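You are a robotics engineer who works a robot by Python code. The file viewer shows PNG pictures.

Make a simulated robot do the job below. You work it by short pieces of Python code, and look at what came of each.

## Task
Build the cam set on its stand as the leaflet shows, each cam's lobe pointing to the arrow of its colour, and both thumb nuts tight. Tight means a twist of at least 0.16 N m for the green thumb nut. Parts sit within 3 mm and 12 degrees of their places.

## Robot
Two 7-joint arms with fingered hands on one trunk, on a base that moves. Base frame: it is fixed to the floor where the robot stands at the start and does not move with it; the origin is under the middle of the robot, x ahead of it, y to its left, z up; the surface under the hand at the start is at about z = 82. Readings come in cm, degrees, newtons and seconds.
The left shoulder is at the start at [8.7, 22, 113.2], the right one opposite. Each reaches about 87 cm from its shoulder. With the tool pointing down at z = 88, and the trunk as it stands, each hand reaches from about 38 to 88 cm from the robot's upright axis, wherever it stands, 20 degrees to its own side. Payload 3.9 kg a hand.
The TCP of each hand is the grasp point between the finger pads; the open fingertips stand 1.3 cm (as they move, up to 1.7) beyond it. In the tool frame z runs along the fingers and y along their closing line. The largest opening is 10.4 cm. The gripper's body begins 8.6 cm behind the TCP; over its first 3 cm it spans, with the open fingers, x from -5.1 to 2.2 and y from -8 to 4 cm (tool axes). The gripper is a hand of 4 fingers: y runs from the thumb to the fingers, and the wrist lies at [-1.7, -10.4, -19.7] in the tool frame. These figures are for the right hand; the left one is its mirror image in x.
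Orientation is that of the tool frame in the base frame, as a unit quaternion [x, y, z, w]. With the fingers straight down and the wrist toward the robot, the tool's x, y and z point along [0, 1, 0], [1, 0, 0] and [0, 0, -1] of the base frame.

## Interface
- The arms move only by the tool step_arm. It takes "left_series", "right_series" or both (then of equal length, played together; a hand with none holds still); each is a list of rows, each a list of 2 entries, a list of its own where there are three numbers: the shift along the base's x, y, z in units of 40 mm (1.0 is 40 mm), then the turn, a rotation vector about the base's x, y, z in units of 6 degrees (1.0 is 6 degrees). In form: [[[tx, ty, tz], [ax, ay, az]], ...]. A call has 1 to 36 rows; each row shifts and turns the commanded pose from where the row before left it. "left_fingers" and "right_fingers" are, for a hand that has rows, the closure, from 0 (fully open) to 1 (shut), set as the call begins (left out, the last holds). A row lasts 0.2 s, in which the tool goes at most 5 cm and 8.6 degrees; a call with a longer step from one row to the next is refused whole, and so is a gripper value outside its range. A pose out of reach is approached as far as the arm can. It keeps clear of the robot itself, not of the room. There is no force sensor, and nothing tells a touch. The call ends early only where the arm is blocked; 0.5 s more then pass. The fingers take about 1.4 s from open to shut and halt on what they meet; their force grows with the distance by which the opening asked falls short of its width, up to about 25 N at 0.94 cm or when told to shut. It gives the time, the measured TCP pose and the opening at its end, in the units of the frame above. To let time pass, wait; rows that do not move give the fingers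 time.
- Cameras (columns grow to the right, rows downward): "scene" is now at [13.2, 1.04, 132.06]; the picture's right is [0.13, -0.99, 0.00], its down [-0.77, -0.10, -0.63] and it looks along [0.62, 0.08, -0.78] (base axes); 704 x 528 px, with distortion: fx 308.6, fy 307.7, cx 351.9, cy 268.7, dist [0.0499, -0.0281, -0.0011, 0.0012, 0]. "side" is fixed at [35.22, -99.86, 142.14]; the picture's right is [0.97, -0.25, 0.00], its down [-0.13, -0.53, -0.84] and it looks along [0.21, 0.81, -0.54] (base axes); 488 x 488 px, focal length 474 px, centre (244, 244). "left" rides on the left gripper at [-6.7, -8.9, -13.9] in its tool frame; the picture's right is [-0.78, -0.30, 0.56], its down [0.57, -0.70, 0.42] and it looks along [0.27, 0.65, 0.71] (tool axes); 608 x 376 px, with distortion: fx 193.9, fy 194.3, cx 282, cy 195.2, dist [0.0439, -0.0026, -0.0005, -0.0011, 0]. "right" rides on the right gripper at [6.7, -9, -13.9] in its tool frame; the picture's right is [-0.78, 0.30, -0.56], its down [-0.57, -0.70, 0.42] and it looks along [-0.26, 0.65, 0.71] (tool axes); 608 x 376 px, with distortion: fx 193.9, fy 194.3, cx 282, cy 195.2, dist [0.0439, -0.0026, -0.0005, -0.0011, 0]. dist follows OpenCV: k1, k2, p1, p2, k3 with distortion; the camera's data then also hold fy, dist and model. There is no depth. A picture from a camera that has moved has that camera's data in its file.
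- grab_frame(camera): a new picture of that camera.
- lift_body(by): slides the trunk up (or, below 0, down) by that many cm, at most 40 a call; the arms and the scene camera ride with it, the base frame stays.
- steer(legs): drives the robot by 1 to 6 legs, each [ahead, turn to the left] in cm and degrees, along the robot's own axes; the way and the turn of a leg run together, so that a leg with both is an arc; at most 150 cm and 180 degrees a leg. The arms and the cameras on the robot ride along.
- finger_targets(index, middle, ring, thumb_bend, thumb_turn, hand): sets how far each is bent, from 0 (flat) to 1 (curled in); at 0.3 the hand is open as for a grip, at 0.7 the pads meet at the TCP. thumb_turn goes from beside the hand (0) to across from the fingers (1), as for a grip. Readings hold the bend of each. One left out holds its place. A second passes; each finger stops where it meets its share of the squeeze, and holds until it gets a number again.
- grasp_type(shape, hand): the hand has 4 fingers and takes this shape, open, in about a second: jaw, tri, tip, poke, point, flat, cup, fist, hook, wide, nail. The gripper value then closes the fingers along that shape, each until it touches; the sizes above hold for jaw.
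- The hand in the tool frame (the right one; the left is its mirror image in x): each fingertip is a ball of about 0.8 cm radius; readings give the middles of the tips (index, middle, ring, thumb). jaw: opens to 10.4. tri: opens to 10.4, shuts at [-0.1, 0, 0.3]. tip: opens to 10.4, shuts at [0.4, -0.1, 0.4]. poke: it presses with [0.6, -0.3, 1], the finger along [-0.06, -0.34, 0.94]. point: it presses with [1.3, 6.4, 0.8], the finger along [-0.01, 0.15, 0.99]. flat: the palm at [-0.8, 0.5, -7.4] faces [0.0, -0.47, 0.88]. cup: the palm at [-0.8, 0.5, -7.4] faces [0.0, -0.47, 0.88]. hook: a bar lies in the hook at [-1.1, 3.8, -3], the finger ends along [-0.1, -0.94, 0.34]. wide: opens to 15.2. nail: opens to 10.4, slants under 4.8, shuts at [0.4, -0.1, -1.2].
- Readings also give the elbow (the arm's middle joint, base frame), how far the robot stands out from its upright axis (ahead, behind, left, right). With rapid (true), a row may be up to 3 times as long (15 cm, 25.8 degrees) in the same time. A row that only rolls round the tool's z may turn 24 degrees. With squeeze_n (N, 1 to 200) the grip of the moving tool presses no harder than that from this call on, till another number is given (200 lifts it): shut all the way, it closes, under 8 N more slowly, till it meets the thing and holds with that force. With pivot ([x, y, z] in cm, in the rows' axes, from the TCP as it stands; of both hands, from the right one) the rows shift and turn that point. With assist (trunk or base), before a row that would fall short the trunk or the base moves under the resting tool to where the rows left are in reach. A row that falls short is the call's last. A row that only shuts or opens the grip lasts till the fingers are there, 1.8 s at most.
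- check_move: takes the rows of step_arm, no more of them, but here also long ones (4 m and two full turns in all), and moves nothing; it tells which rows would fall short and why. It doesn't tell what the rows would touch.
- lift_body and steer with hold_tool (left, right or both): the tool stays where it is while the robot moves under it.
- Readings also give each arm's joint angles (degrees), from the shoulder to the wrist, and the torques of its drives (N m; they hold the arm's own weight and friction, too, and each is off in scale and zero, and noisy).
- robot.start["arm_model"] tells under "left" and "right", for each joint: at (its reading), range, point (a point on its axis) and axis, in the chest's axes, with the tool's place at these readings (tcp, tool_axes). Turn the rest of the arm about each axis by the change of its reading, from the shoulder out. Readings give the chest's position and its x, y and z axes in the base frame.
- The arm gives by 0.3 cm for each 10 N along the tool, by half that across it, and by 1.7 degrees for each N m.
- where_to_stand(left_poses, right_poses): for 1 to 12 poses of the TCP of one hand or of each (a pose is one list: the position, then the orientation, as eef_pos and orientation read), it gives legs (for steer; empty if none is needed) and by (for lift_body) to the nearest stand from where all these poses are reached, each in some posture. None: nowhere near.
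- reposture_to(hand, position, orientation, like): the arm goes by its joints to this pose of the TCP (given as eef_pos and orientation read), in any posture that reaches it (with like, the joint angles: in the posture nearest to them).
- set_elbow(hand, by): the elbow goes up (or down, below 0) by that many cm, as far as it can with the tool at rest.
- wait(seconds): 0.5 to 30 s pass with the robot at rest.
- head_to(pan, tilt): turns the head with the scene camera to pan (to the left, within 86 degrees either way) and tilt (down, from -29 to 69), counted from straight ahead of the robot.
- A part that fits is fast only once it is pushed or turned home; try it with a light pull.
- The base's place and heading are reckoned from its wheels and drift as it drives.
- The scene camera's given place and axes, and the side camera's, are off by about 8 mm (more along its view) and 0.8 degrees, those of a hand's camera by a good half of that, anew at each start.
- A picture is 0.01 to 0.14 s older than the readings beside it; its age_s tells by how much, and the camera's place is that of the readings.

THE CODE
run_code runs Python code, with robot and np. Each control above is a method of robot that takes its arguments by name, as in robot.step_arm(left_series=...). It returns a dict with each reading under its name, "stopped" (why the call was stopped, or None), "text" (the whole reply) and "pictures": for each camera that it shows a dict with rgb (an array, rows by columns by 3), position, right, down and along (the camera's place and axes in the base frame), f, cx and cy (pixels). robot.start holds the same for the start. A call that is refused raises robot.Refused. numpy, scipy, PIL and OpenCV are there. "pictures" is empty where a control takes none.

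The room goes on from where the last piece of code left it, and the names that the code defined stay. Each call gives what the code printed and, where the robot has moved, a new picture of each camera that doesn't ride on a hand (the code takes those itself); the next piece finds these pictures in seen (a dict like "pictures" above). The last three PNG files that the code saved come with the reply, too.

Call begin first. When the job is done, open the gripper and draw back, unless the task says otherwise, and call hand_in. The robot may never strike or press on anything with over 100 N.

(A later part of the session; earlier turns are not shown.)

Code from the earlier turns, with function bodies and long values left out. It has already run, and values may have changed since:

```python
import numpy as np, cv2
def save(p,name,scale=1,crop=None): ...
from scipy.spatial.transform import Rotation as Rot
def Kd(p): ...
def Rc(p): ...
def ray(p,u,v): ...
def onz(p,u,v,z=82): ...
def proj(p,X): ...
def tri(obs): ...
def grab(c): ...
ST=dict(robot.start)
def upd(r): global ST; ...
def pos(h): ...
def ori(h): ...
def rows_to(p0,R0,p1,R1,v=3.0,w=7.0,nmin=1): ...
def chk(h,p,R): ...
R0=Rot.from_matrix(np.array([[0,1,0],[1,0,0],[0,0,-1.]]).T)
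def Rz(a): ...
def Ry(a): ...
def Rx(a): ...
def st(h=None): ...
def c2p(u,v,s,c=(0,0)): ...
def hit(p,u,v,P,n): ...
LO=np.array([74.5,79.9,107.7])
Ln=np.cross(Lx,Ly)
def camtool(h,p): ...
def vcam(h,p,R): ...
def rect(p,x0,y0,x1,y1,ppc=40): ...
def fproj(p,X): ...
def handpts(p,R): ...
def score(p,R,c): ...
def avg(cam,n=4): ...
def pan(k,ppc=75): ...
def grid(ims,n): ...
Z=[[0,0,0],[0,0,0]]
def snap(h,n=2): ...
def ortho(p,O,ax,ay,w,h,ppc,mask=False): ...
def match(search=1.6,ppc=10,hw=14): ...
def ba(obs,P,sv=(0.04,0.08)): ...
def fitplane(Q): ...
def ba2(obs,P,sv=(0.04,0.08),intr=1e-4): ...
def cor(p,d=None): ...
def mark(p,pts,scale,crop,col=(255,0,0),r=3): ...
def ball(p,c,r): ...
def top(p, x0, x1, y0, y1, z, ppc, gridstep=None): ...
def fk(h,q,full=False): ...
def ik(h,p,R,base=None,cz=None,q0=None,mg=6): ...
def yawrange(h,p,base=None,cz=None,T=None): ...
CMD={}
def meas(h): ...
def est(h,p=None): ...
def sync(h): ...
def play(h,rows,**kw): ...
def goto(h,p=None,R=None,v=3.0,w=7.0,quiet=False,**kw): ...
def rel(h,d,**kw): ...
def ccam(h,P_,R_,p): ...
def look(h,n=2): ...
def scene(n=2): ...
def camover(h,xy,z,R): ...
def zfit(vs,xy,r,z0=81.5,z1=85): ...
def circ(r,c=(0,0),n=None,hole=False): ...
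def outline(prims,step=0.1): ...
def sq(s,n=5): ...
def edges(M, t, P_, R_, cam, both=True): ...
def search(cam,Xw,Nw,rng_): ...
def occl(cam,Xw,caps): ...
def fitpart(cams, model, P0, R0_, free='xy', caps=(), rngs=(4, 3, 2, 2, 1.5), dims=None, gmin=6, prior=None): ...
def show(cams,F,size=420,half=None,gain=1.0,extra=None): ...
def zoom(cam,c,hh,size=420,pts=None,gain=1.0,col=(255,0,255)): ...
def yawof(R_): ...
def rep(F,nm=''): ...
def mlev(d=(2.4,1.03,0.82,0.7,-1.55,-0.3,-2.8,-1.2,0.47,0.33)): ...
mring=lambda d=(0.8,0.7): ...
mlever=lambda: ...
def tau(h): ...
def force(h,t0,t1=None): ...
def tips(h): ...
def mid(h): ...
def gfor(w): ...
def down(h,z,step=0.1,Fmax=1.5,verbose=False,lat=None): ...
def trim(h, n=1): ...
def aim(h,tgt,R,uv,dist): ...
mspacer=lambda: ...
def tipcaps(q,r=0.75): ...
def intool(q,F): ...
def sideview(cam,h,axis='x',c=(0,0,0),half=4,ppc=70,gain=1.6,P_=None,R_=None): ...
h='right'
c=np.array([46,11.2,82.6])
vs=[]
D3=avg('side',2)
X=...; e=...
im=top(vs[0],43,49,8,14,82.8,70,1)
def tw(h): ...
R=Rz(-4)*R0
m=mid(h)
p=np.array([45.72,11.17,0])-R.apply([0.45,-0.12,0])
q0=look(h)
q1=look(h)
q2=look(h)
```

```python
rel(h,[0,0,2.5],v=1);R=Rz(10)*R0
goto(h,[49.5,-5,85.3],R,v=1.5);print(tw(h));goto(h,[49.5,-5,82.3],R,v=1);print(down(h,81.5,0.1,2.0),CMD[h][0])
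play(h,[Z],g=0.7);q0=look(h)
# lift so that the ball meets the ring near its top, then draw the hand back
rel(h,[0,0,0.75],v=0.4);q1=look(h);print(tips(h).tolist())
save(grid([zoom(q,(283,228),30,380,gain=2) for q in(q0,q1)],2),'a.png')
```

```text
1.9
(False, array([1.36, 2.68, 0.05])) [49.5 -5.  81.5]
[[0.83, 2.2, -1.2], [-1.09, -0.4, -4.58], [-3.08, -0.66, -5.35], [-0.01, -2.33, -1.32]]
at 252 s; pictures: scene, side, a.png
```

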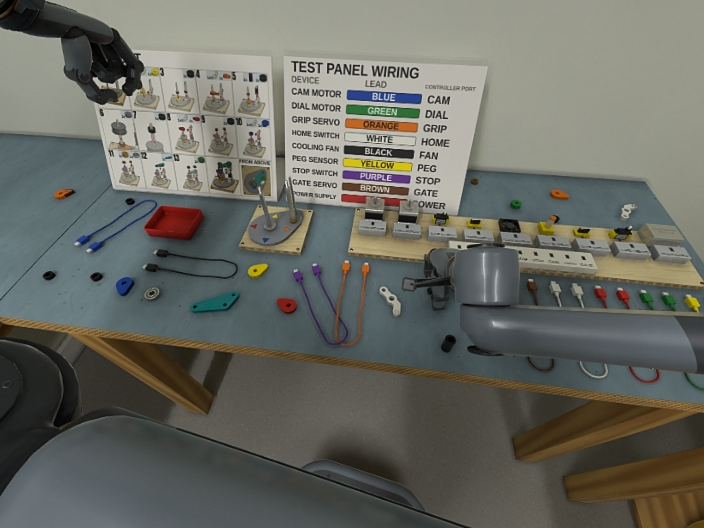

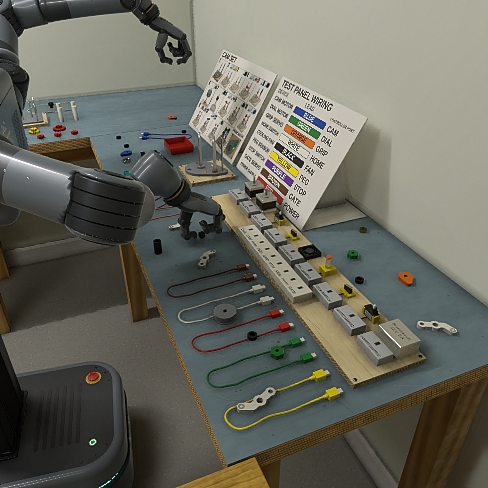

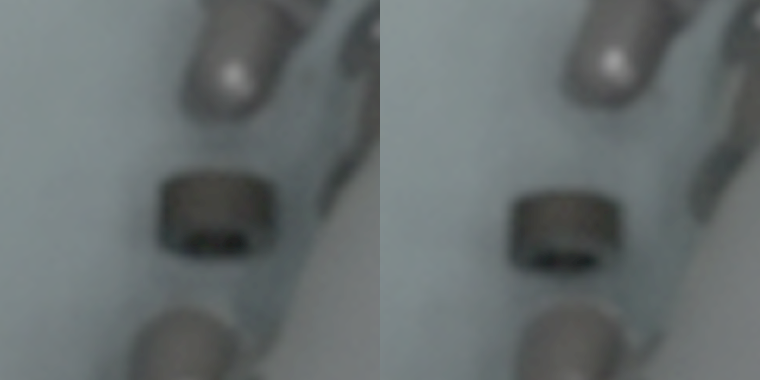

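```python
rel(h,[0,0,0.25]);rel(h,R.apply([-0.65,-2.3,0]),v=0.15);rel(h,[0,0,2.5],v=1)
q=look(h);save(zoom(q,(270,245),40,500,gain=2),'a.png')
```

```text
at 257 s; pictures: scene, side, a.png
```

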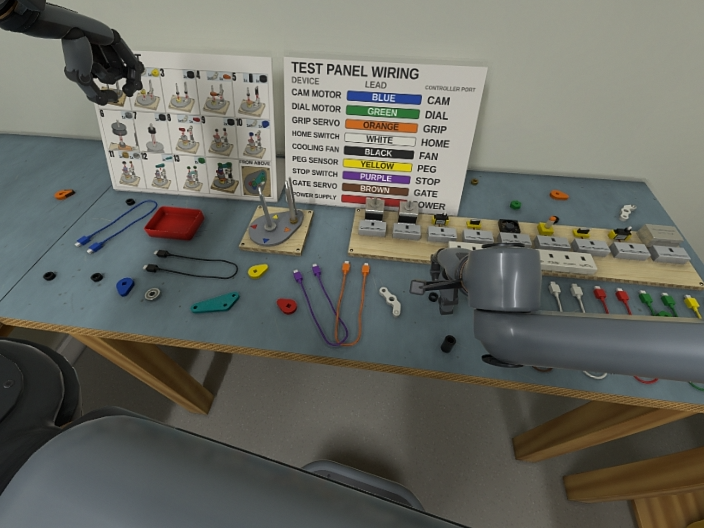

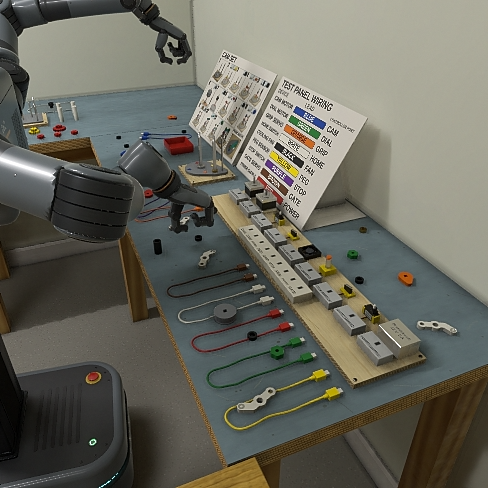

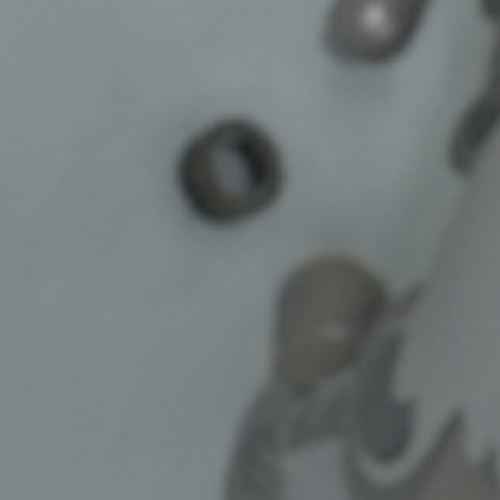

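```python
X=onz(q,*(np.array([270,245])+(np.array([238,167])-250)/6.25),82.7);F=fitpart([q],mspacer,X,Rz(0),'xy',caps=tipcaps(q),gmin=3);rep(F)
c=F['p'].copy()
Rl=Rz(-45)*Ry(-25)*R0;pl=aim('left',c,Rl,(490,130),18);print(pl,vcam('left',pl,Rl)['position'],chk('left',pl,Rl))
R=Rz(10)*R0;play(h,[Z],g=0.76)
GP=np.array([0.45,-0.15,0])
p=c*[1,1,0]-R.apply(GP);goto(h,p+[0,0,82.4],R,v=1)
q=look(h);F=fitpart([q],mspacer,c,Rz(0),'xy',caps=tipcaps(q),gmin=3);rep(F);print(intool(q,F),q['tips'][[0,3]]);save(show([q],F,500,25,2)[0],'a.png')
```

```text
p [48.09 -5.08 82.7 ] yaw 0.0 up [0. 0.] dims [] n 50 inl 1.00 med 0.12
[60.14  4.7  83.73] [45.6   9.79 92.53] every row is in reach
left fingertips at the last pose, as now bent (base frame): [[60.0, 3.8, 85.2], [59.4, 7.1, 87.6], [60.2, 8.9, 88.2], [58.9, 6.0, 84.2]]
 p [48.16 -5.04 82.7 ] yaw 0.0 up [0. 0.] dims [] n 44 inl 0.91 med 0.18
(array([ 0.29, -0.2 , -0.31]), array([-0.,  0., -1.])) [[ 0.88  2.05 -1.22]
 [ 0.1  -2.07 -1.22]]
at 260 s; pictures: scene, side, a.png
```

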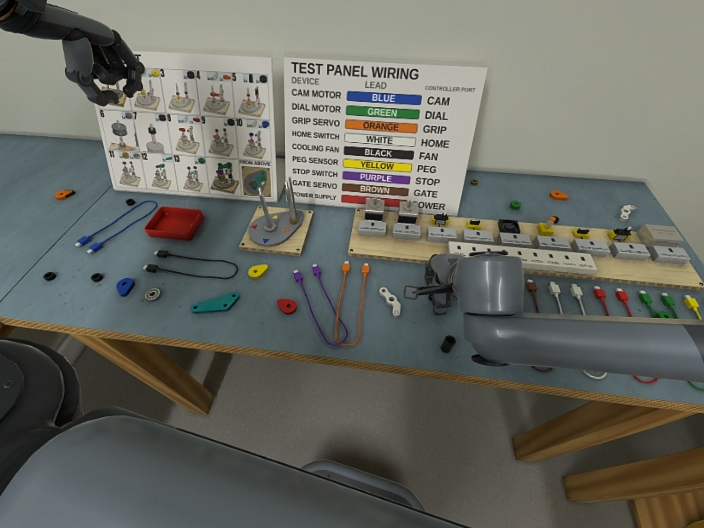

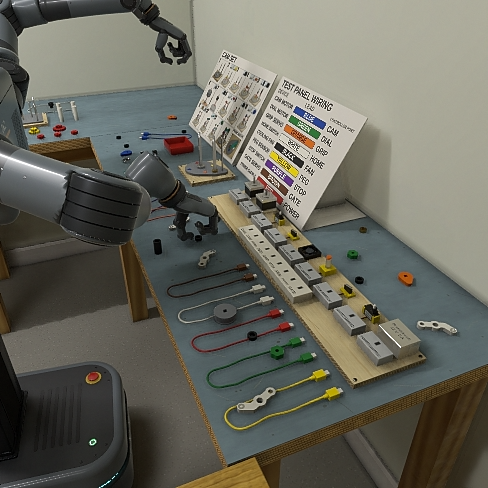

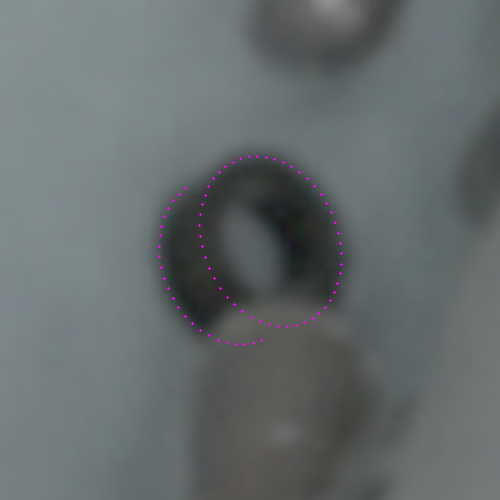

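```python
Rl=Rz(-45)*Ry(-35)*R0;pl=aim('left',c,Rl,(520,215),19);print(pl,vcam('left',pl,Rl)['position'])
assert pl[2]>88
goto('left',[55,30,108],Rz(-20)*Ry(-20)*R0);goto('left',pl+[-2,6,12],Rl);goto('left',pl,Rl,v=1.5)
def center(h,model,P0,R0_,GP,free='xy',n=2,gmin=3,tol=0.05):
    for i in range(n+1):
        q=look(h);F=fitpart([q],model,P0,R0_,free,caps=tipcaps(q),gmin=gmin);P0=F['p'];R0_=F['R'];e=(intool(q,F)[0]-GP)*[1,1,0]
        if np.linalg.norm(e)<tol or i==n: break
        rel(h,q['tR'].apply(e)*[1,1,0])
    print('centred',e.round(2),'inl',round(F['inl'],2));return q,F
q,F=center(h,mspacer,c,Rz(0),GP)
t0=tau(h);rel(h,[0,0,-0.7],v=0.35);rel(h,[0,0,81.3-CMD[h][0][2]],v=0.2);print(force(h,t0),est(h)[0],tips(h).tolist())
q0=look(h);l0=look('left');print(intool(q0,fitpart([q0],mspacer,c,Rz(0),'xy',caps=tipcaps(q0),gmin=3)))
play(h,[Z],g=1,squeeze_n=5);print(tw(h),tips(h).tolist(),force(h,t0));upd(robot.wait(seconds=0.6));print(tw(h),tips(h).tolist());q1=look(h);l1=look('left')
rel(h,[0,0,0.8],v=0.8);print(tw(h),tips(h).tolist());q2=look(h);l2=look('left')
upd(robot.wait(seconds=6));print(tw(h),tips(h).tolist());q3=look(h);l3=look('left')
def rotzoom(cam,X,half=2.5,size=380,gain=2,pts=None,upv=(0,0,1)):
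    d=np.array(X)-cam['position'];d/=np.linalg.norm(d);ax=np.cross(d,upv);ax/=np.linalg.norm(ax);ay=np.cross(d,ax);ppc=size/2/half
    O=np.array(X)-half*ax-half*ay;im=ortho(cam,O,ax,ay,(size+.5)/ppc,(size+.5)/ppc,ppc);im=(255*(im/255.)**(1/gain)).astype(np.uint8)
    if pts is not None:
        o=cam['position'];Q=np.atleast_2d(pts)-o;Q=o+Q*(((O-o)@d)/(Q@d))[:,None]-O
        for u,v in zip(Q@ax*ppc,Q@ay*ppc): cv2.circle(im,(int(round(u)),int(round(v))),1,(255,0,255),-1)
    return im
save(grid([zoom(q,(283,228),22,380,gain=2) for q in(q0,q1,q2,q3)]+[rotzoom(l,c) for l in(l0,l1,l2,l3)],4),'a.png')
```

```text
[59.94  2.69 88.99] [44.47  8.72 95.25]
centred [-0.  0. -0.] inl 0.98
[-1.6  -2.16  5.79] [48.36 -5.56 81.53] [[0.86, 1.84, -1.2], [-1.06, -0.38, -4.6], [-3.08, -0.66, -5.35], [0.09, -2.04, -1.38]]
(array([ 0.49, -0.13, -1.17]), array([ 0.  ,  0.01, -1.  ]))
3.1 [[0.85, 1.26, -1.18], [-1.06, -0.38, -4.6], [-3.08, -0.66, -5.35], [0.08, -1.73, -1.44]] [ 0.28 -0.38  4.28]
3.12 [[0.86, 1.28, -1.29], [-1.1, -0.44, -4.94], [-3.01, -0.71, -5.83], [-0.05, -1.7, -1.42]]
3.01 [[0.81, 1.18, -1.22], [-1.14, -0.31, -5.45], [-2.91, -0.62, -6.22], [-0.05, -1.7, -1.42]]
2.98 [[0.81, 1.18, -1.22], [-1.09, -0.48, -5.6], [-2.91, -0.62, -6.22], [0.11, -1.71, -1.45]]
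at 276 s; pictures: scene, side, a.png
```

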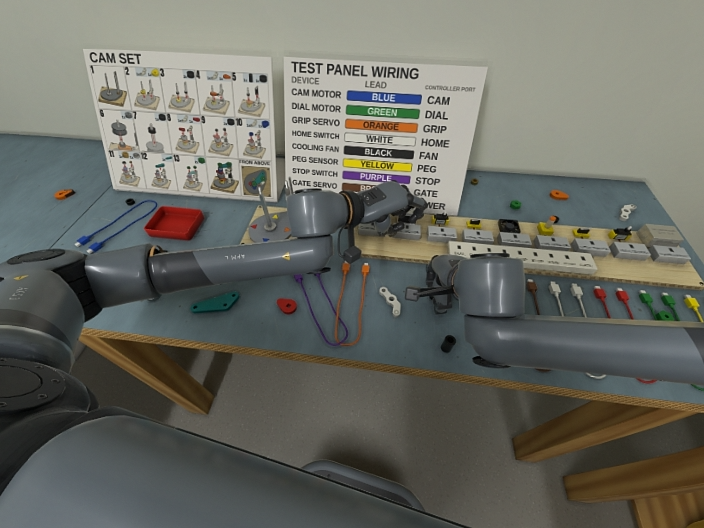

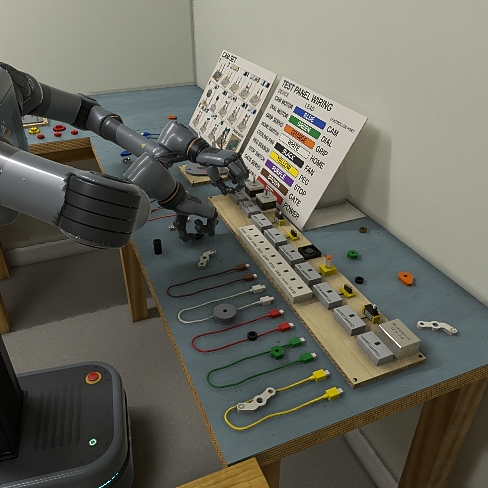

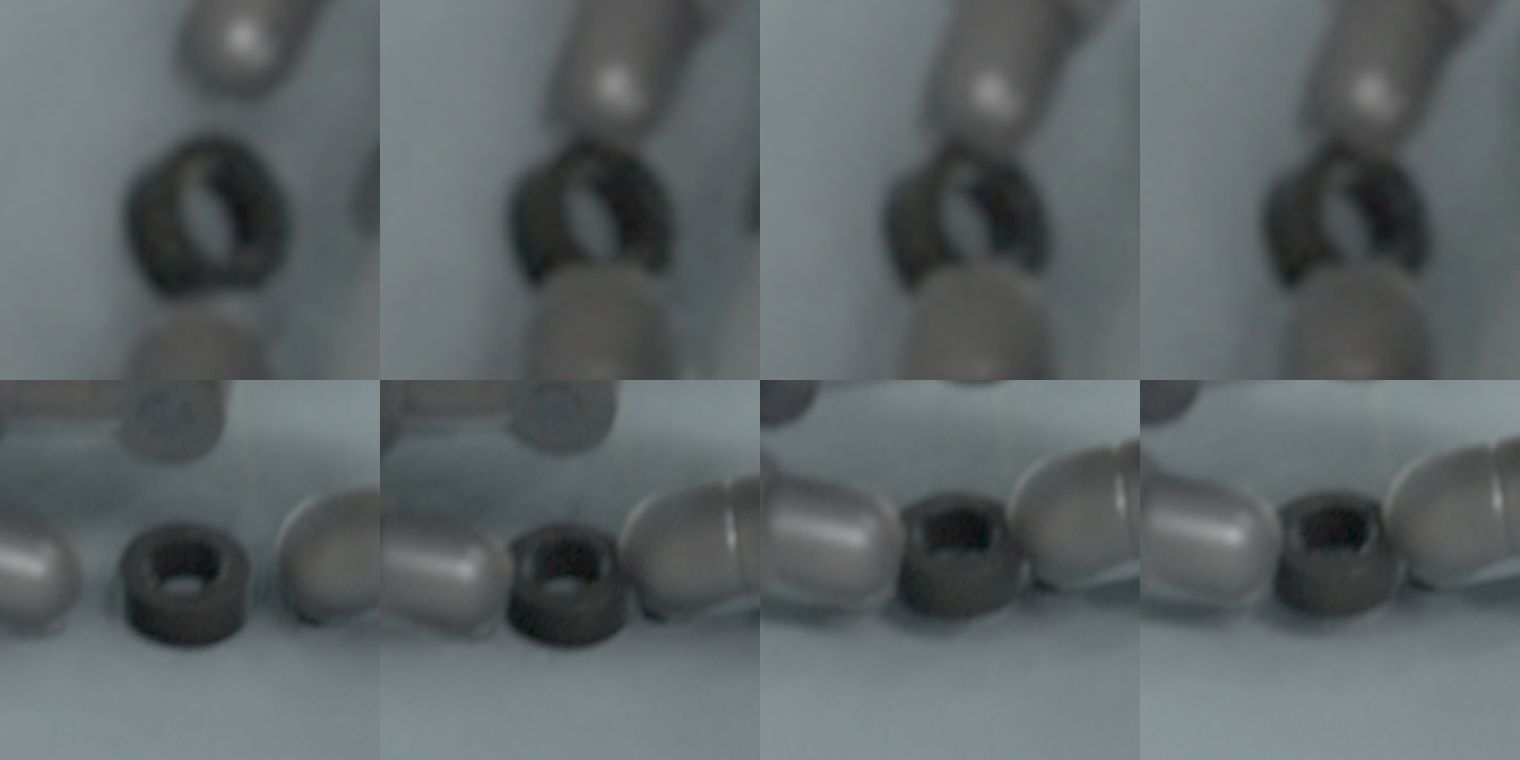

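```python
ims=[];ls=[]
for i in range(3):
    rel(h,[0,-3,0],v=2);rel(h,[-3,3,0],v=2);rel(h,[3,0,0],v=2);goto(h,None,Rz(30)*R0);goto(h,None,R)
    q=look(h);l=look('left');ims.append(zoom(q,(283,228),22,380,gain=2));ls.append(rotzoom(l,c));print(tw(h),ST['time'])
F=fitpart([q,l],mspacer,c+[0,0,.6],Rz(0),'xyzab',caps=tipcaps(q),gmin=3);rep(F);print(intool(q,F))
save(grid(ims+show([q],F,380,22,2)+ls+show([l],F,380,22,2),4),'a.png')
```

```text
2.93 280.5
2.97 285.1
2.97 289.6
 p [47.97 -4.97 83.4 ] yaw 0.1 up [-0.05  0.08] dims [] n 77 inl 0.83 med 0.31
(array([ 0.55, -0.29, -1.18]), array([ 0.09, -0.04, -1.  ]))
at 290 s; pictures: scene, side, a.png
```

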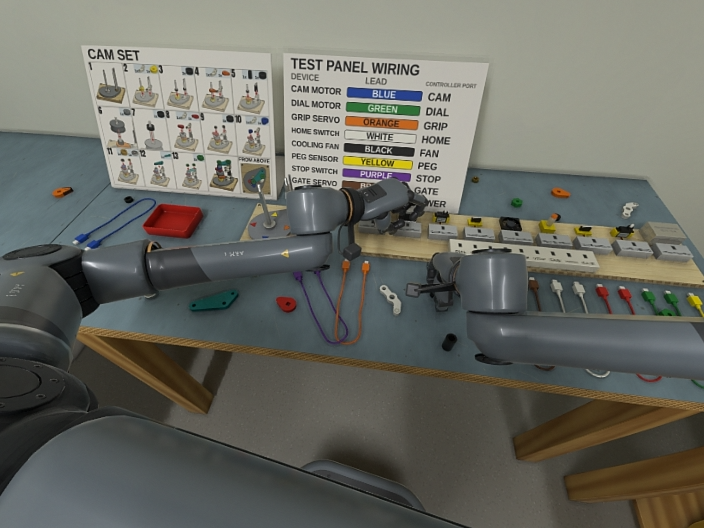

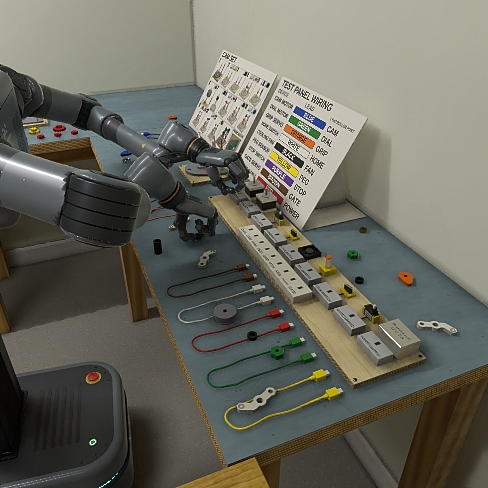

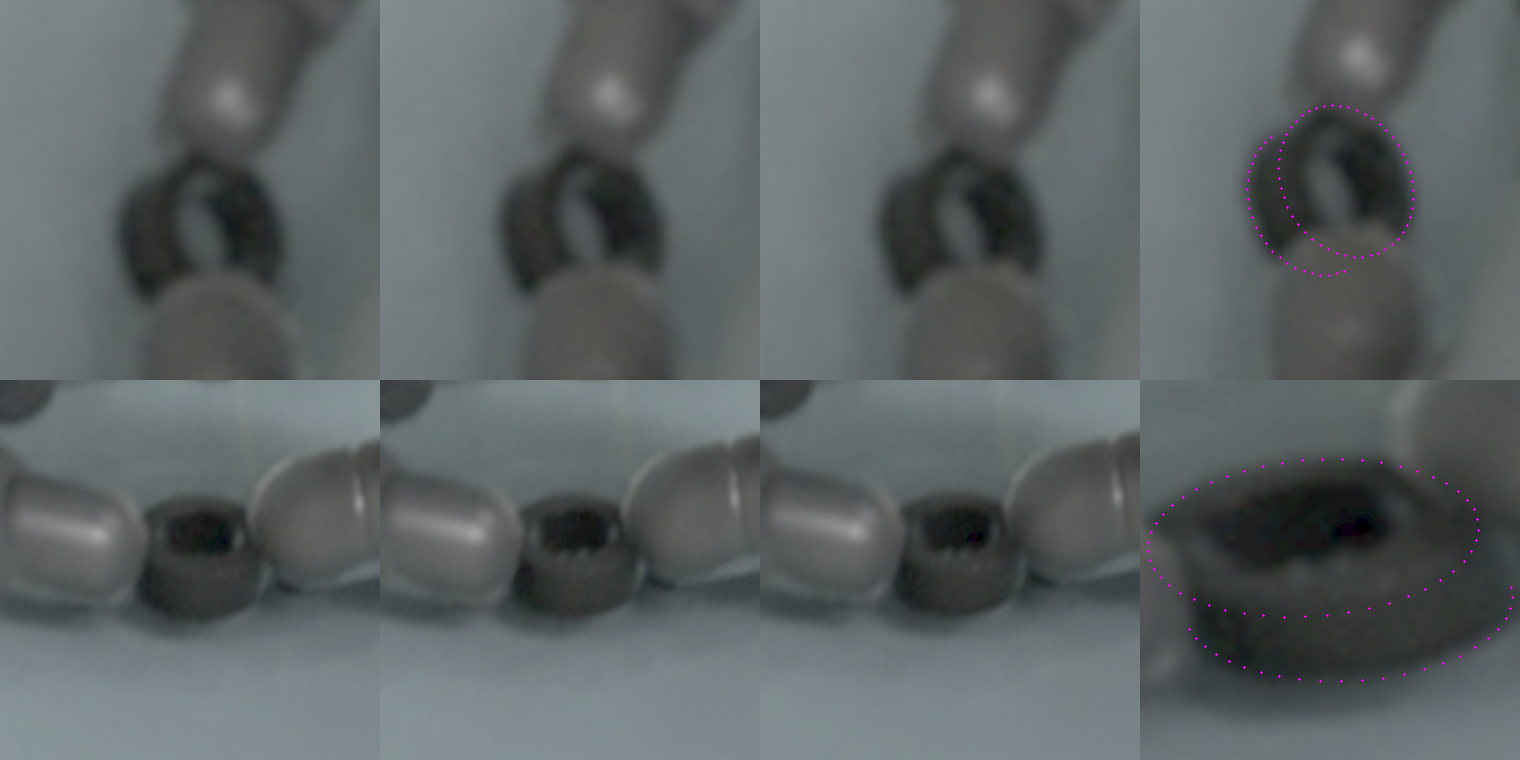

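```python
F0=fitpart([q0,l0],lambda d:(circ(d[0],n=50),d[1],False),c,Rz(0),'xyz',caps=tipcaps(q0),gmin=3,dims=(0.8,0.75));rep(F0)
rel(h,[0,0,1.5],v=0.8)
print(ST['right_bend'],tips(h).tolist())
r=upd(robot.finger_targets(middle=0.0,ring=0.0,hand='right'));print(ST['right_bend'],tips(h).tolist(),ST['right_shape'],ST['right_grip_width'])
upd(robot.wait(seconds=2));print(ST['right_bend'],tips(h).tolist(),tw(h))
q=look(h);l=look('left')
save(grid([zoom(q,(283,228),22,500,gain=2),zoom(q,(310,200),80,500,gain=2),rotzoom(l,c+[0,0,3],6,500)],3),'a.png')
```

```text
p [48.15 -5.13 82.78] yaw 0.0 up [0. 0.] dims [0.81 0.81] n 100 inl 0.69 med 0.25
[0.74, 0.99, 1.0, 0.5, 1.0] [[0.79, 1.17, -1.19], [-1.13, -0.2, -5.6], [-2.96, -0.57, -6.17], [0.01, -1.69, -1.32]]
[0.74, 0.95, 0.97, 0.5, 1.0] [[0.79, 1.17, -1.19], [-1.05, -0.27, -5.05], [-3.04, -0.52, -5.69], [0.04, -1.6, -1.4]] fingers 1.48
[0.74, 0.94, 0.95, 0.5, 1.0] [[0.79, 1.17, -1.19], [-1.06, -0.31, -4.83], [-3.02, -0.57, -5.58], [0.0, -1.57, -1.27]] 2.85
at 294 s; pictures: scene, side, a.png
```

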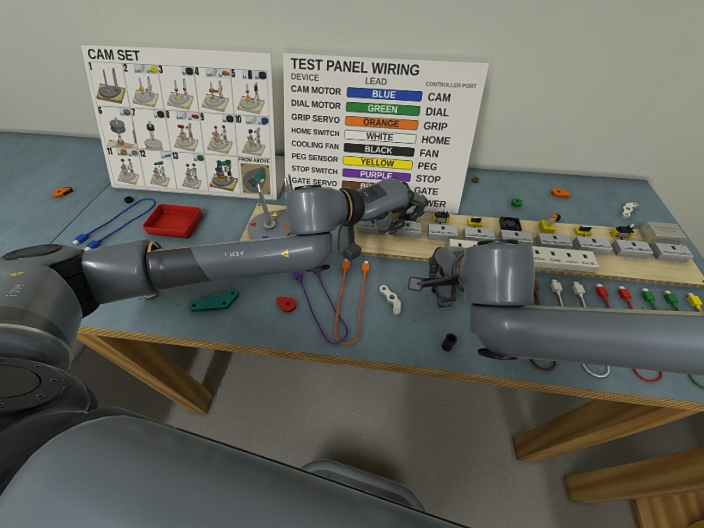

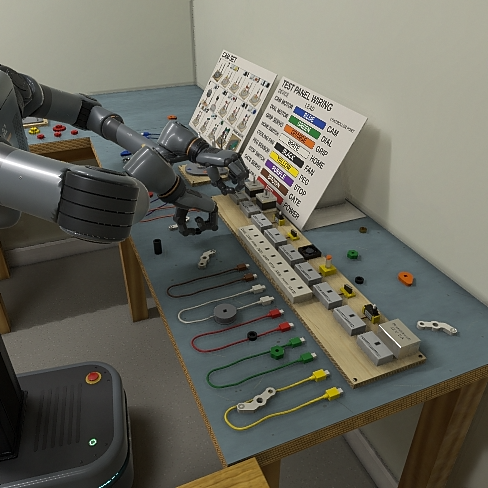

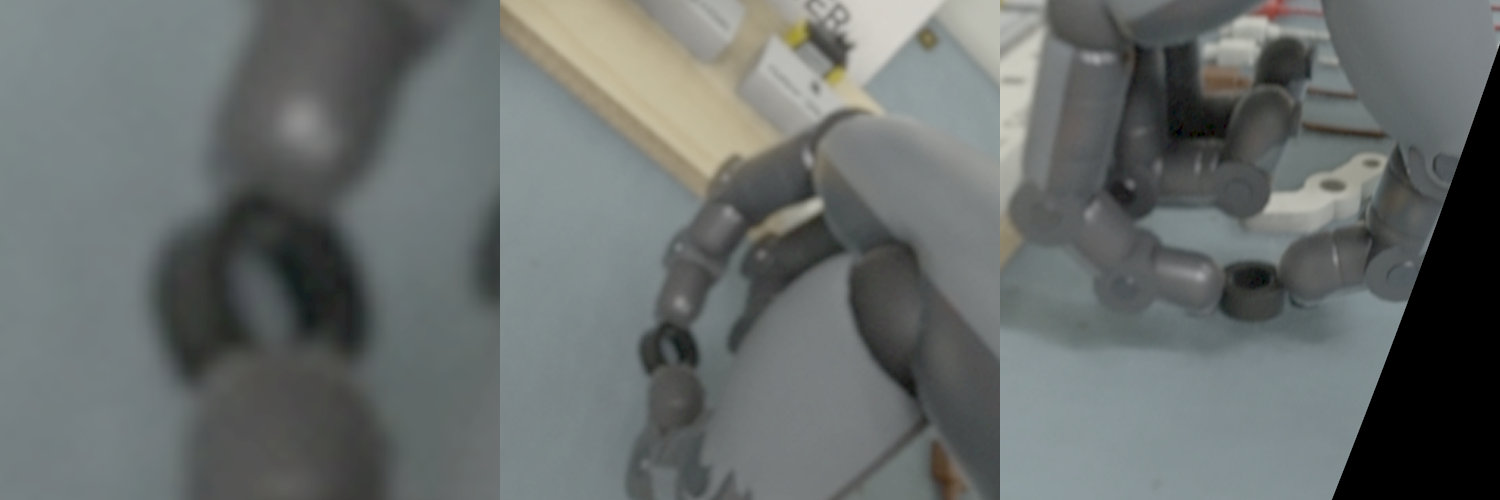

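```python
for i in range(3):
    r=upd(robot.finger_targets(middle=0.1,ring=0.1,hand='right'));print(ST['time'],ST['right_bend'],tips(h).tolist(),tw(h))
print(r['text'][:300])
q=look(h);l=look('left')
save(grid([zoom(q,(283,228),22,500,gain=2),zoom(q,(310,200),80,500,gain=2),rotzoom(l,c+[0,0,3],6,500)],3),'a.png')
```

```text
294.9 [0.74, 0.9, 0.92, 0.5, 1.0] [[0.79, 1.17, -1.19], [-1.14, -0.17, -4.23], [-2.94, -0.49, -4.88], [0.0, -1.57, -1.27]] 2.85
296.2 [0.74, 0.86, 0.88, 0.5, 1.0] [[0.79, 1.17, -1.19], [-1.07, 0.01, -3.46], [-3.0, -0.29, -4.22], [0.0, -1.57, -1.27]] 2.85
297.5 [0.74, 0.83, 0.84, 0.5, 1.0] [[0.79, 1.17, -1.19], [-1.05, 0.15, -2.9], [-3.02, -0.09, -3.48], [0.0, -1.57, -1.27]] 2.85
time: 297.5
left_eef_pos: [59.91, 2.69, 88.98]
left_orientation: [0.881, 0.366, 0.115, 0.278]
left_grip_width: 0.98
left_shape: nail
left_bend: [0.74, 0.93, 0.95, 0.5, 1.0]
left_fingertips: [[-0.82, 1.23, -1.14], [1.1, -0.36, -4.55], [3.02, -0.66, -5.37], [0.0, -1.33, -1.33]]
left_joint angles: [37.
at 297 s; pictures: scene, side, a.png
```

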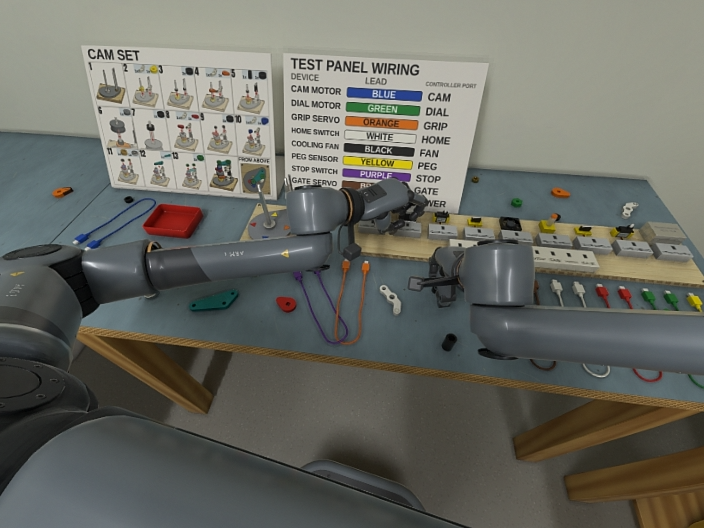

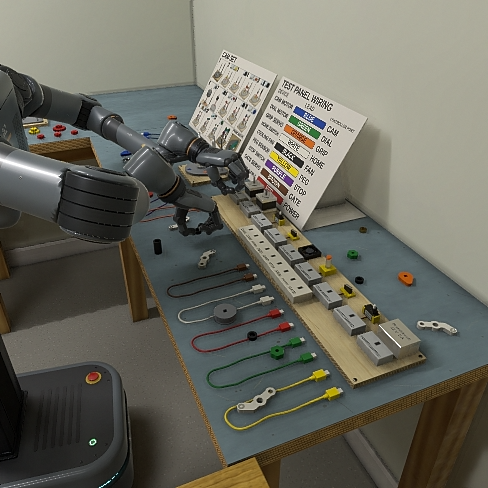

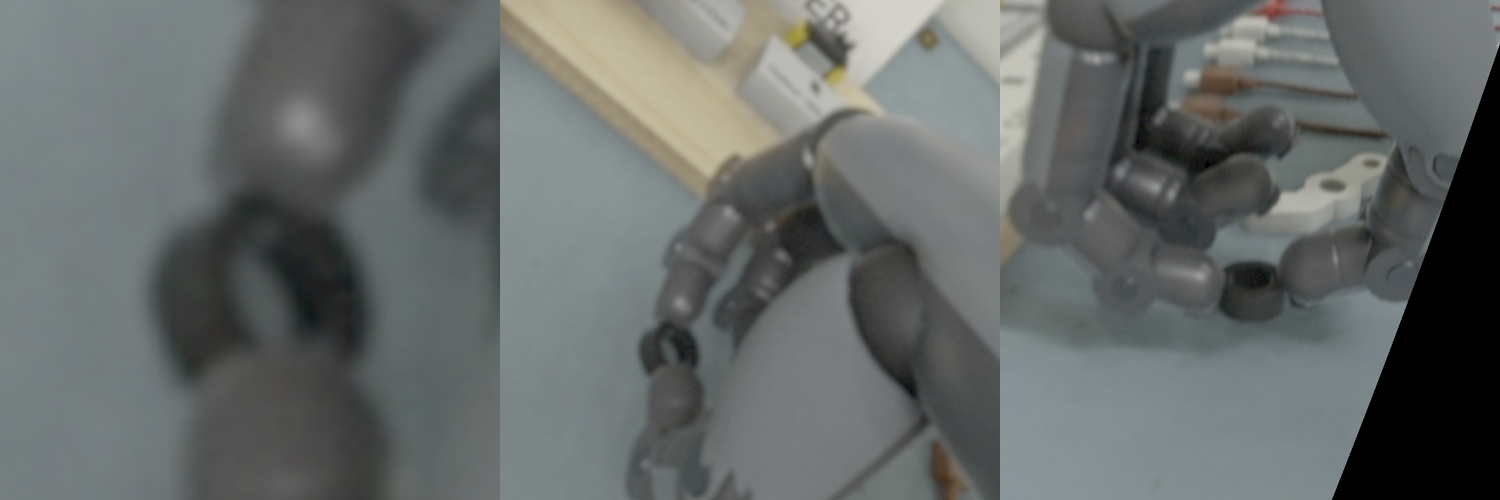

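```python
rel(h,[0,0,81.9-CMD[h][0][2]],v=0.8);print(down(h,81.4,0.1,1.5),CMD[h][0],tw(h))
r=upd(robot.grasp_type(shape='nail',hand=h));print(ST['right_shape'],tips(h).tolist())
rel(h,[0,0,5],v=1);q=look(h);i0=zoom(q,fproj(q,c)[0],25,300,gain=2)
goto(h,[52,-25,100],Rz(20)*R0,g=0.75,squeeze_n=200)
goto('left',CMD['left'][0]+[-3,6,18])
tg=np.array([58.8,30.5,92]);SVW=[]
cands=[]
for y,pi,uv,d in [(-45,-30,(480,140),14),(0,-35,(480,140),14),(35,-35,(480,140),14),(-10,-10,(480,250),14),(20,0,(470,260),15)]:
    Rl=Rz(y)*Ry(pi)*R0;pl=aim('left',tg,Rl,uv,d);print(y,pl,vcam('left',pl,Rl)['position'],(pl-LO)@Ln,chk('left',pl,Rl)[:40]);cands.append((pl,Rl))
save(i0,'a.png')
```

```text
(True, array([-2.18, -2.57,  3.25])) [48.28 -5.63 81.8 ] 2.85
nail [[0.98, 1.85, -1.18], [-1.11, 0.34, -2.89], [-2.94, -0.19, -3.68], [-0.04, -2.2, -1.3]]
-45 [71.1  36.68 91.48] [56.06 42.29 99.04] -0.5510130999958035 every row is in reach
left fingertips at
0 [63.15 43.57 91.86] [47.95 36.89 98.12] -6.448360926333724 every row is in reach
left fingertips at
35 [54.87 43.7  91.86] [46.25 29.52 98.12] -13.394989797296251 every row is in reach
left fingertips at
-10 [67.61 39.12 92.91] [ 55.48  34.48 105.01] -3.8893880621120323 every row is in reach
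left fingertips at
20 [62.38 42.03 92.78] [ 56.33  32.72 106.63] -7.802557191071531 every row is in reach
left fingertips at
at 306 s; pictures: scene, side, a.png
```

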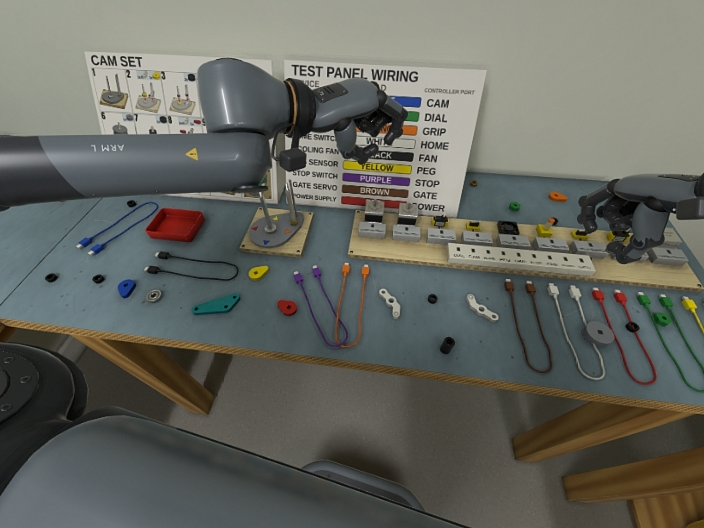

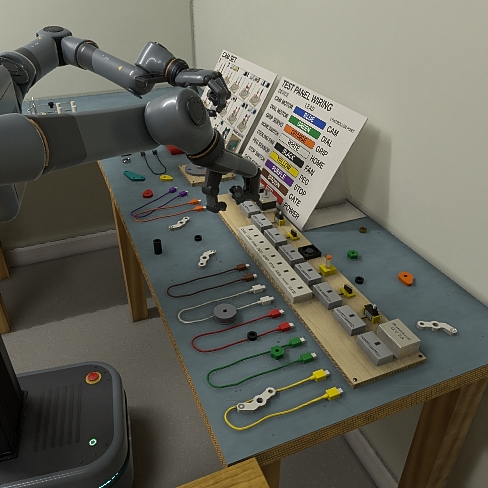

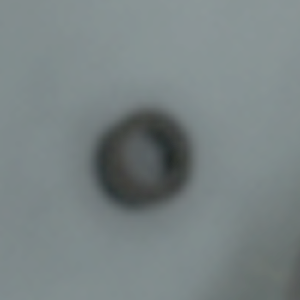

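```python
st();print(tips('right').tolist())
def chain(pts,n=4):
    o=[]
    for a,b in zip(pts[:-1],pts[1:]):
        for s in np.linspace(0,1,n): o.append(np.array(a)*(1-s)+np.array(b)*s)
    return o
def handmodel(h,half=1.5,shape='nail'):
    d=half-1.5
    if shape=='nail':
        S=chain([(0.8,1.2+d,-1.2,.7),(1.0,3.3+d,-1.4,.8),(1.25,5.2+.7*d,-3.3,.85),(1.3,4.3,-8.3,1)])+chain([(.05,-1.7-d,-1.35,.8),(0,-4-d,-2,.95),(0,-4.6-.7*d,-5.2,1.15),(0,-3.5,-9,1.4)])
    else:
        S=chain([(0.85,1.3+d,.4,.72),(1.0,2.6+d,-1.2,.8),(1.25,3.9+.7*d,-3.6,.85),(1.3,4.3,-8.3,1)])+chain([(.05,-1.5-d,.3,.8),(0,-2.6-d,-1.6,.95),(0,-3.6-.7*d,-5,1.15),(0,-3.5,-9,1.4)])
    if shape=='tri': S+=chain([(-1.1,1.3+d,.4,.72),(-1.1,2.6+d,-1.2,.8),(-1.1,3.9+.7*d,-3.6,.85),(-1.1,4.3,-8.3,1)])
    else: S+=chain([(-1.1,-.3,-5.4,.7),(-1.1,0,-4.5,.7),(-1.1,.6,-2.9,.8),(-1.1,3.4,-3.1,.85),(-1.1,4.3,-8.3,1)])
    S+=chain([(-3,-.65,-5.6,.7),(-3.1,0.2,-3.4,.8),(-3.3,3,-3.4,.85),(-3.5,4,-8.3,1)])
    for x in (0.9,-1.3,-3.6): S+=chain([(x,3.5,-8.2,1.3),(x,0,-9.2,1.4),(x,-4.5,-11.6,1.5)],6)
    S+=[(-1.7,-6.8,-14.8,3.8),(-1.7,-10.4,-19.7,5),(6.7,-9.6,-15,2.3)]
    S=np.array(S,float)
    if h=='left': S[:,0]*=-1
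    return S
POSTS=dict(shaft=[55.9,32.3,94.8,.55],piv=[59.3,28.1,94.8,.5],guide=[61.7,28.5,94.8,.3])
def clear(h,p,R,half=1.5,shape='nail',extra=()):
    S=handmodel(h,half,shape);C=np.array(p)+R.apply(S[:,:3]);r=S[:,3];o={}
    lf=-(C-LO)@Ln-r;ins=(C[:,1]>-10)&(C[:,1]<82)&(C[:,2]-r<109);o['leaf']=lf[ins].min() if ins.any() else 99
    for k,(x,y,z,rr) in list(POSTS.items())+list(extra): o[k]=(np.linalg.norm(C-np.c_[np.full(len(C),x),np.full(len(C),y),np.minimum(C[:,2],z-0.3)],axis=1)-r-rr).min()
    o['low']=(C[:,2]-r).min()
    return {k:round(float(v),2) for k,v in o.items()}
cands=[]
for y,pi,uv,d in [(-25,-35,(450,130),19),(0,-35,(480,140),16),(35,-35,(480,140),14),(55,-30,(480,140),14),(0,-10,(480,250),17),(25,0,(470,260),16)]:
    Rl=Rz(y)*Ry(pi)*R0;pl=aim('left',tg,Rl,uv,d);print(y,pl,vcam('left',pl,Rl)['position'],clear('left',pl,Rl),chk('left',pl,Rl)[:20]);cands.append((pl,Rl))
```

```text
left [ 57.03   8.74 107.07] [0.88 0.37 0.12 0.28] w 0.98 q [58.4, 88.9, -59.2, 131.7, 44.7, -15.6, 50.6] elb [19.44, 48.88, 116.89]
right [ 52.03 -24.94 100.08] [ 0.57  0.82 -0.    0.  ] w 2.61 q [83.8, 104.6, -81.1, 135.6, 81.1, -47.7, 37.6] elb [13.5, -49.2, 122.96]
base [-0.32, 0.23, 0.2] chest [0.07, -0.17, 112.8] t 306.2
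[[1.0, 2.02, -1.18], [-1.08, -0.28, -4.44], [-2.99, -0.73, -5.45], [0.06, -2.2, -1.3]]
-25 [64.57 44.08 92.74] [47.98 44.46 99.  ] {'leaf': 5.19, 'shaft': 12.66, 'piv': 14.46, 'guide': 13.43, 'low': 91.13} every row is in reac
0 [61.6  44.48 92.73] [46.4  37.81 98.99] {'leaf': 7.41, 'shaft': 10.23, 'piv': 14.6, 'guide': 14.04, 'low': 91.12} every row is in reac
35 [54.87 43.7  91.86] [46.25 29.52 98.12] {'leaf': 12.35, 'shaft': 8.26, 'piv': 11.89, 'guide': 14.39, 'low': 90.25} every row is in reac
55 [50.57 41.54 91.48] [47.67 25.75 99.04] {'leaf': 15.91, 'shaft': 8.11, 'piv': 10.96, 'guide': 13.44, 'low': 90.26} every row is in reac
0 [65.13 41.23 95.7 ] [ 54.    34.55 107.8 ] {'leaf': 4.8, 'shaft': 9.0, 'piv': 12.0, 'guide': 11.74, 'low': 95.93} every row is in reac
25 [61.18 42.43 93.75] [ 55.97  32.63 107.6 ] {'leaf': 5.57, 'shaft': 7.19, 'piv': 11.37, 'guide': 11.73, 'low': 94.25} every row is in reac
at 306 s; pictures: scene, side
```

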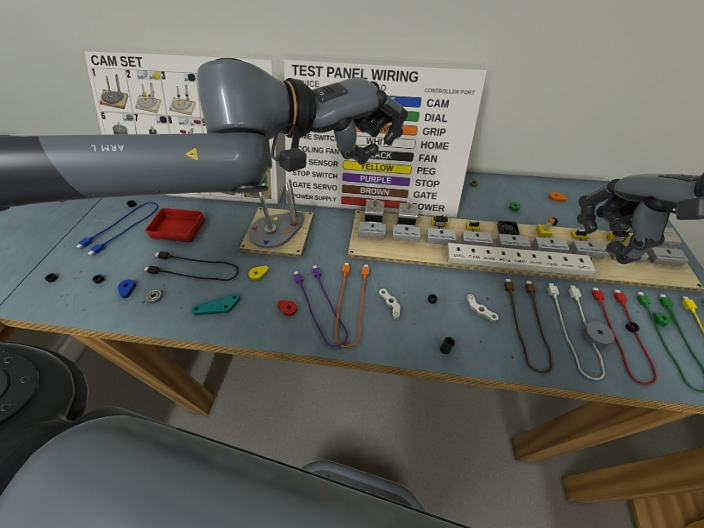

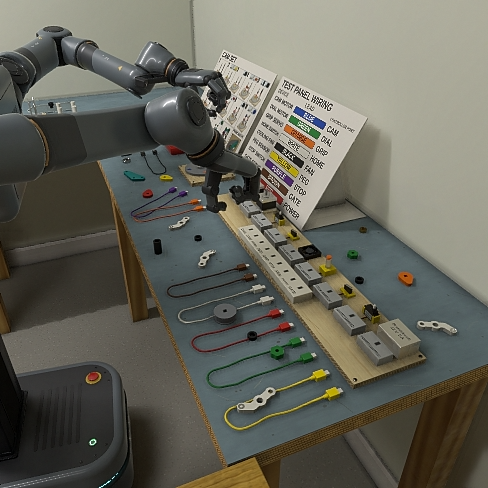

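```python
from scipy.spatial.transform import Slerp
def pathclear(h,p,R,half=1.5,shape='nail',n=12):
    p0,R_0=CMD[h];sl=Slerp([0,1],Rot.concatenate([R_0,R]));o={}
    for s in np.linspace(0,1,n)[1:]:
        for k,v in clear(h,p0+(np.array(p)-p0)*s,sl(s),half,shape).items(): o[k]=min(o.get(k,999),v)
    return o
def handsgap(h,p,R):
    g='left' if h=='right' else 'right';A=handmodel(h,2);B=handmodel(g,2);p0,R_0=CMD[h];sl=Slerp([0,1],Rot.concatenate([R_0,R]));m=99
    Bw=CMD[g][0]+CMD[g][1].apply(B[:,:3])
    for s in np.linspace(0,1,10)[1:]:
        Aw=p0+(np.array(p)-p0)*s+sl(s).apply(A[:,:3]);m=min(m,(np.linalg.norm(Aw[:,None]-Bw[None],axis=2)-A[:,3:]-B[:,3]).min())
    return m
def sgoto(h,p=None,R=None,mg=1.5,shape='nail',half=1.8,**kw):
    p=CMD[h][0] if p is None else np.array(p,float); R=CMD[h][1] if R is None else R
    o=pathclear(h,p,R,half,shape);o['hand']=handsgap(h,p,R)
    if min(v for k,v in o.items() if k!='low')<mg: raise RuntimeError('path not clear '+str(o))
    r=goto(h,p,R,**kw)
    e=pos(h)-CMD[h][0]
    if np.linalg.norm(e)<0.35: CMD[h][0]=CMD[h][0]+0.2*e; CMD[h][1]=Rot.from_rotvec(0.2*(ori(h)*CMD[h][1].inv()).as_rotvec())*CMD[h][1]
    return r
sgoto('left',[58,45,106],cands[0][1])
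SW=[]
for pl,Rl in cands: sgoto('left',pl,Rl,v=2);SW.append(look('left',4))
def vplane(cam,c,w=12,z0=82,z1=97,ppc=45,gain=1.3,ticks=True):
    d=np.array([c[0],c[1],0])-cam['position']*[1,1,0];d/=np.linalg.norm(d);ax=np.cross(d,[0,0,1.])
    im=ortho(cam,np.array([c[0],c[1],z1])-ax*w/2,ax,[0,0,-1.],w,z1-z0,ppc);im=(255*(im/255.)**(1/gain)).astype(np.uint8)
    if ticks:
        for z in range(int(np.ceil(z0)),int(z1)+1): v=int(round((z1-z)*ppc));cv2.line(im,(0,v),(10,v),(255,255,0),1);cv2.putText(im,str(z),(12,v+4),0,0.4,(255,255,0),1)
        cv2.line(im,(int(w/2*ppc),0),(int(w/2*ppc),10),(255,0,255),1)
    return im
save(grid([vplane(SW[i],POSTS[k],4,82.5,97,60) for k in('shaft','piv') for i in(1,2,3)],6),'a.png');save(SW[2],'b.png',2)
```

```text
goto err left [-4.92  0.69  9.94] 0.3
goto err left [-4.66  0.6   9.89] 1.41
goto err left [ 0.33  1.22 10.47] 28.05
goto err left [ 4.47  3.43 10.79] 48.28
goto err left [ 3.97  3.47 10.63] 46.07
goto err left [ 4.07  3.39 10.66] 45.94
at 319 s; pictures: scene, side, a.png, b.png
```

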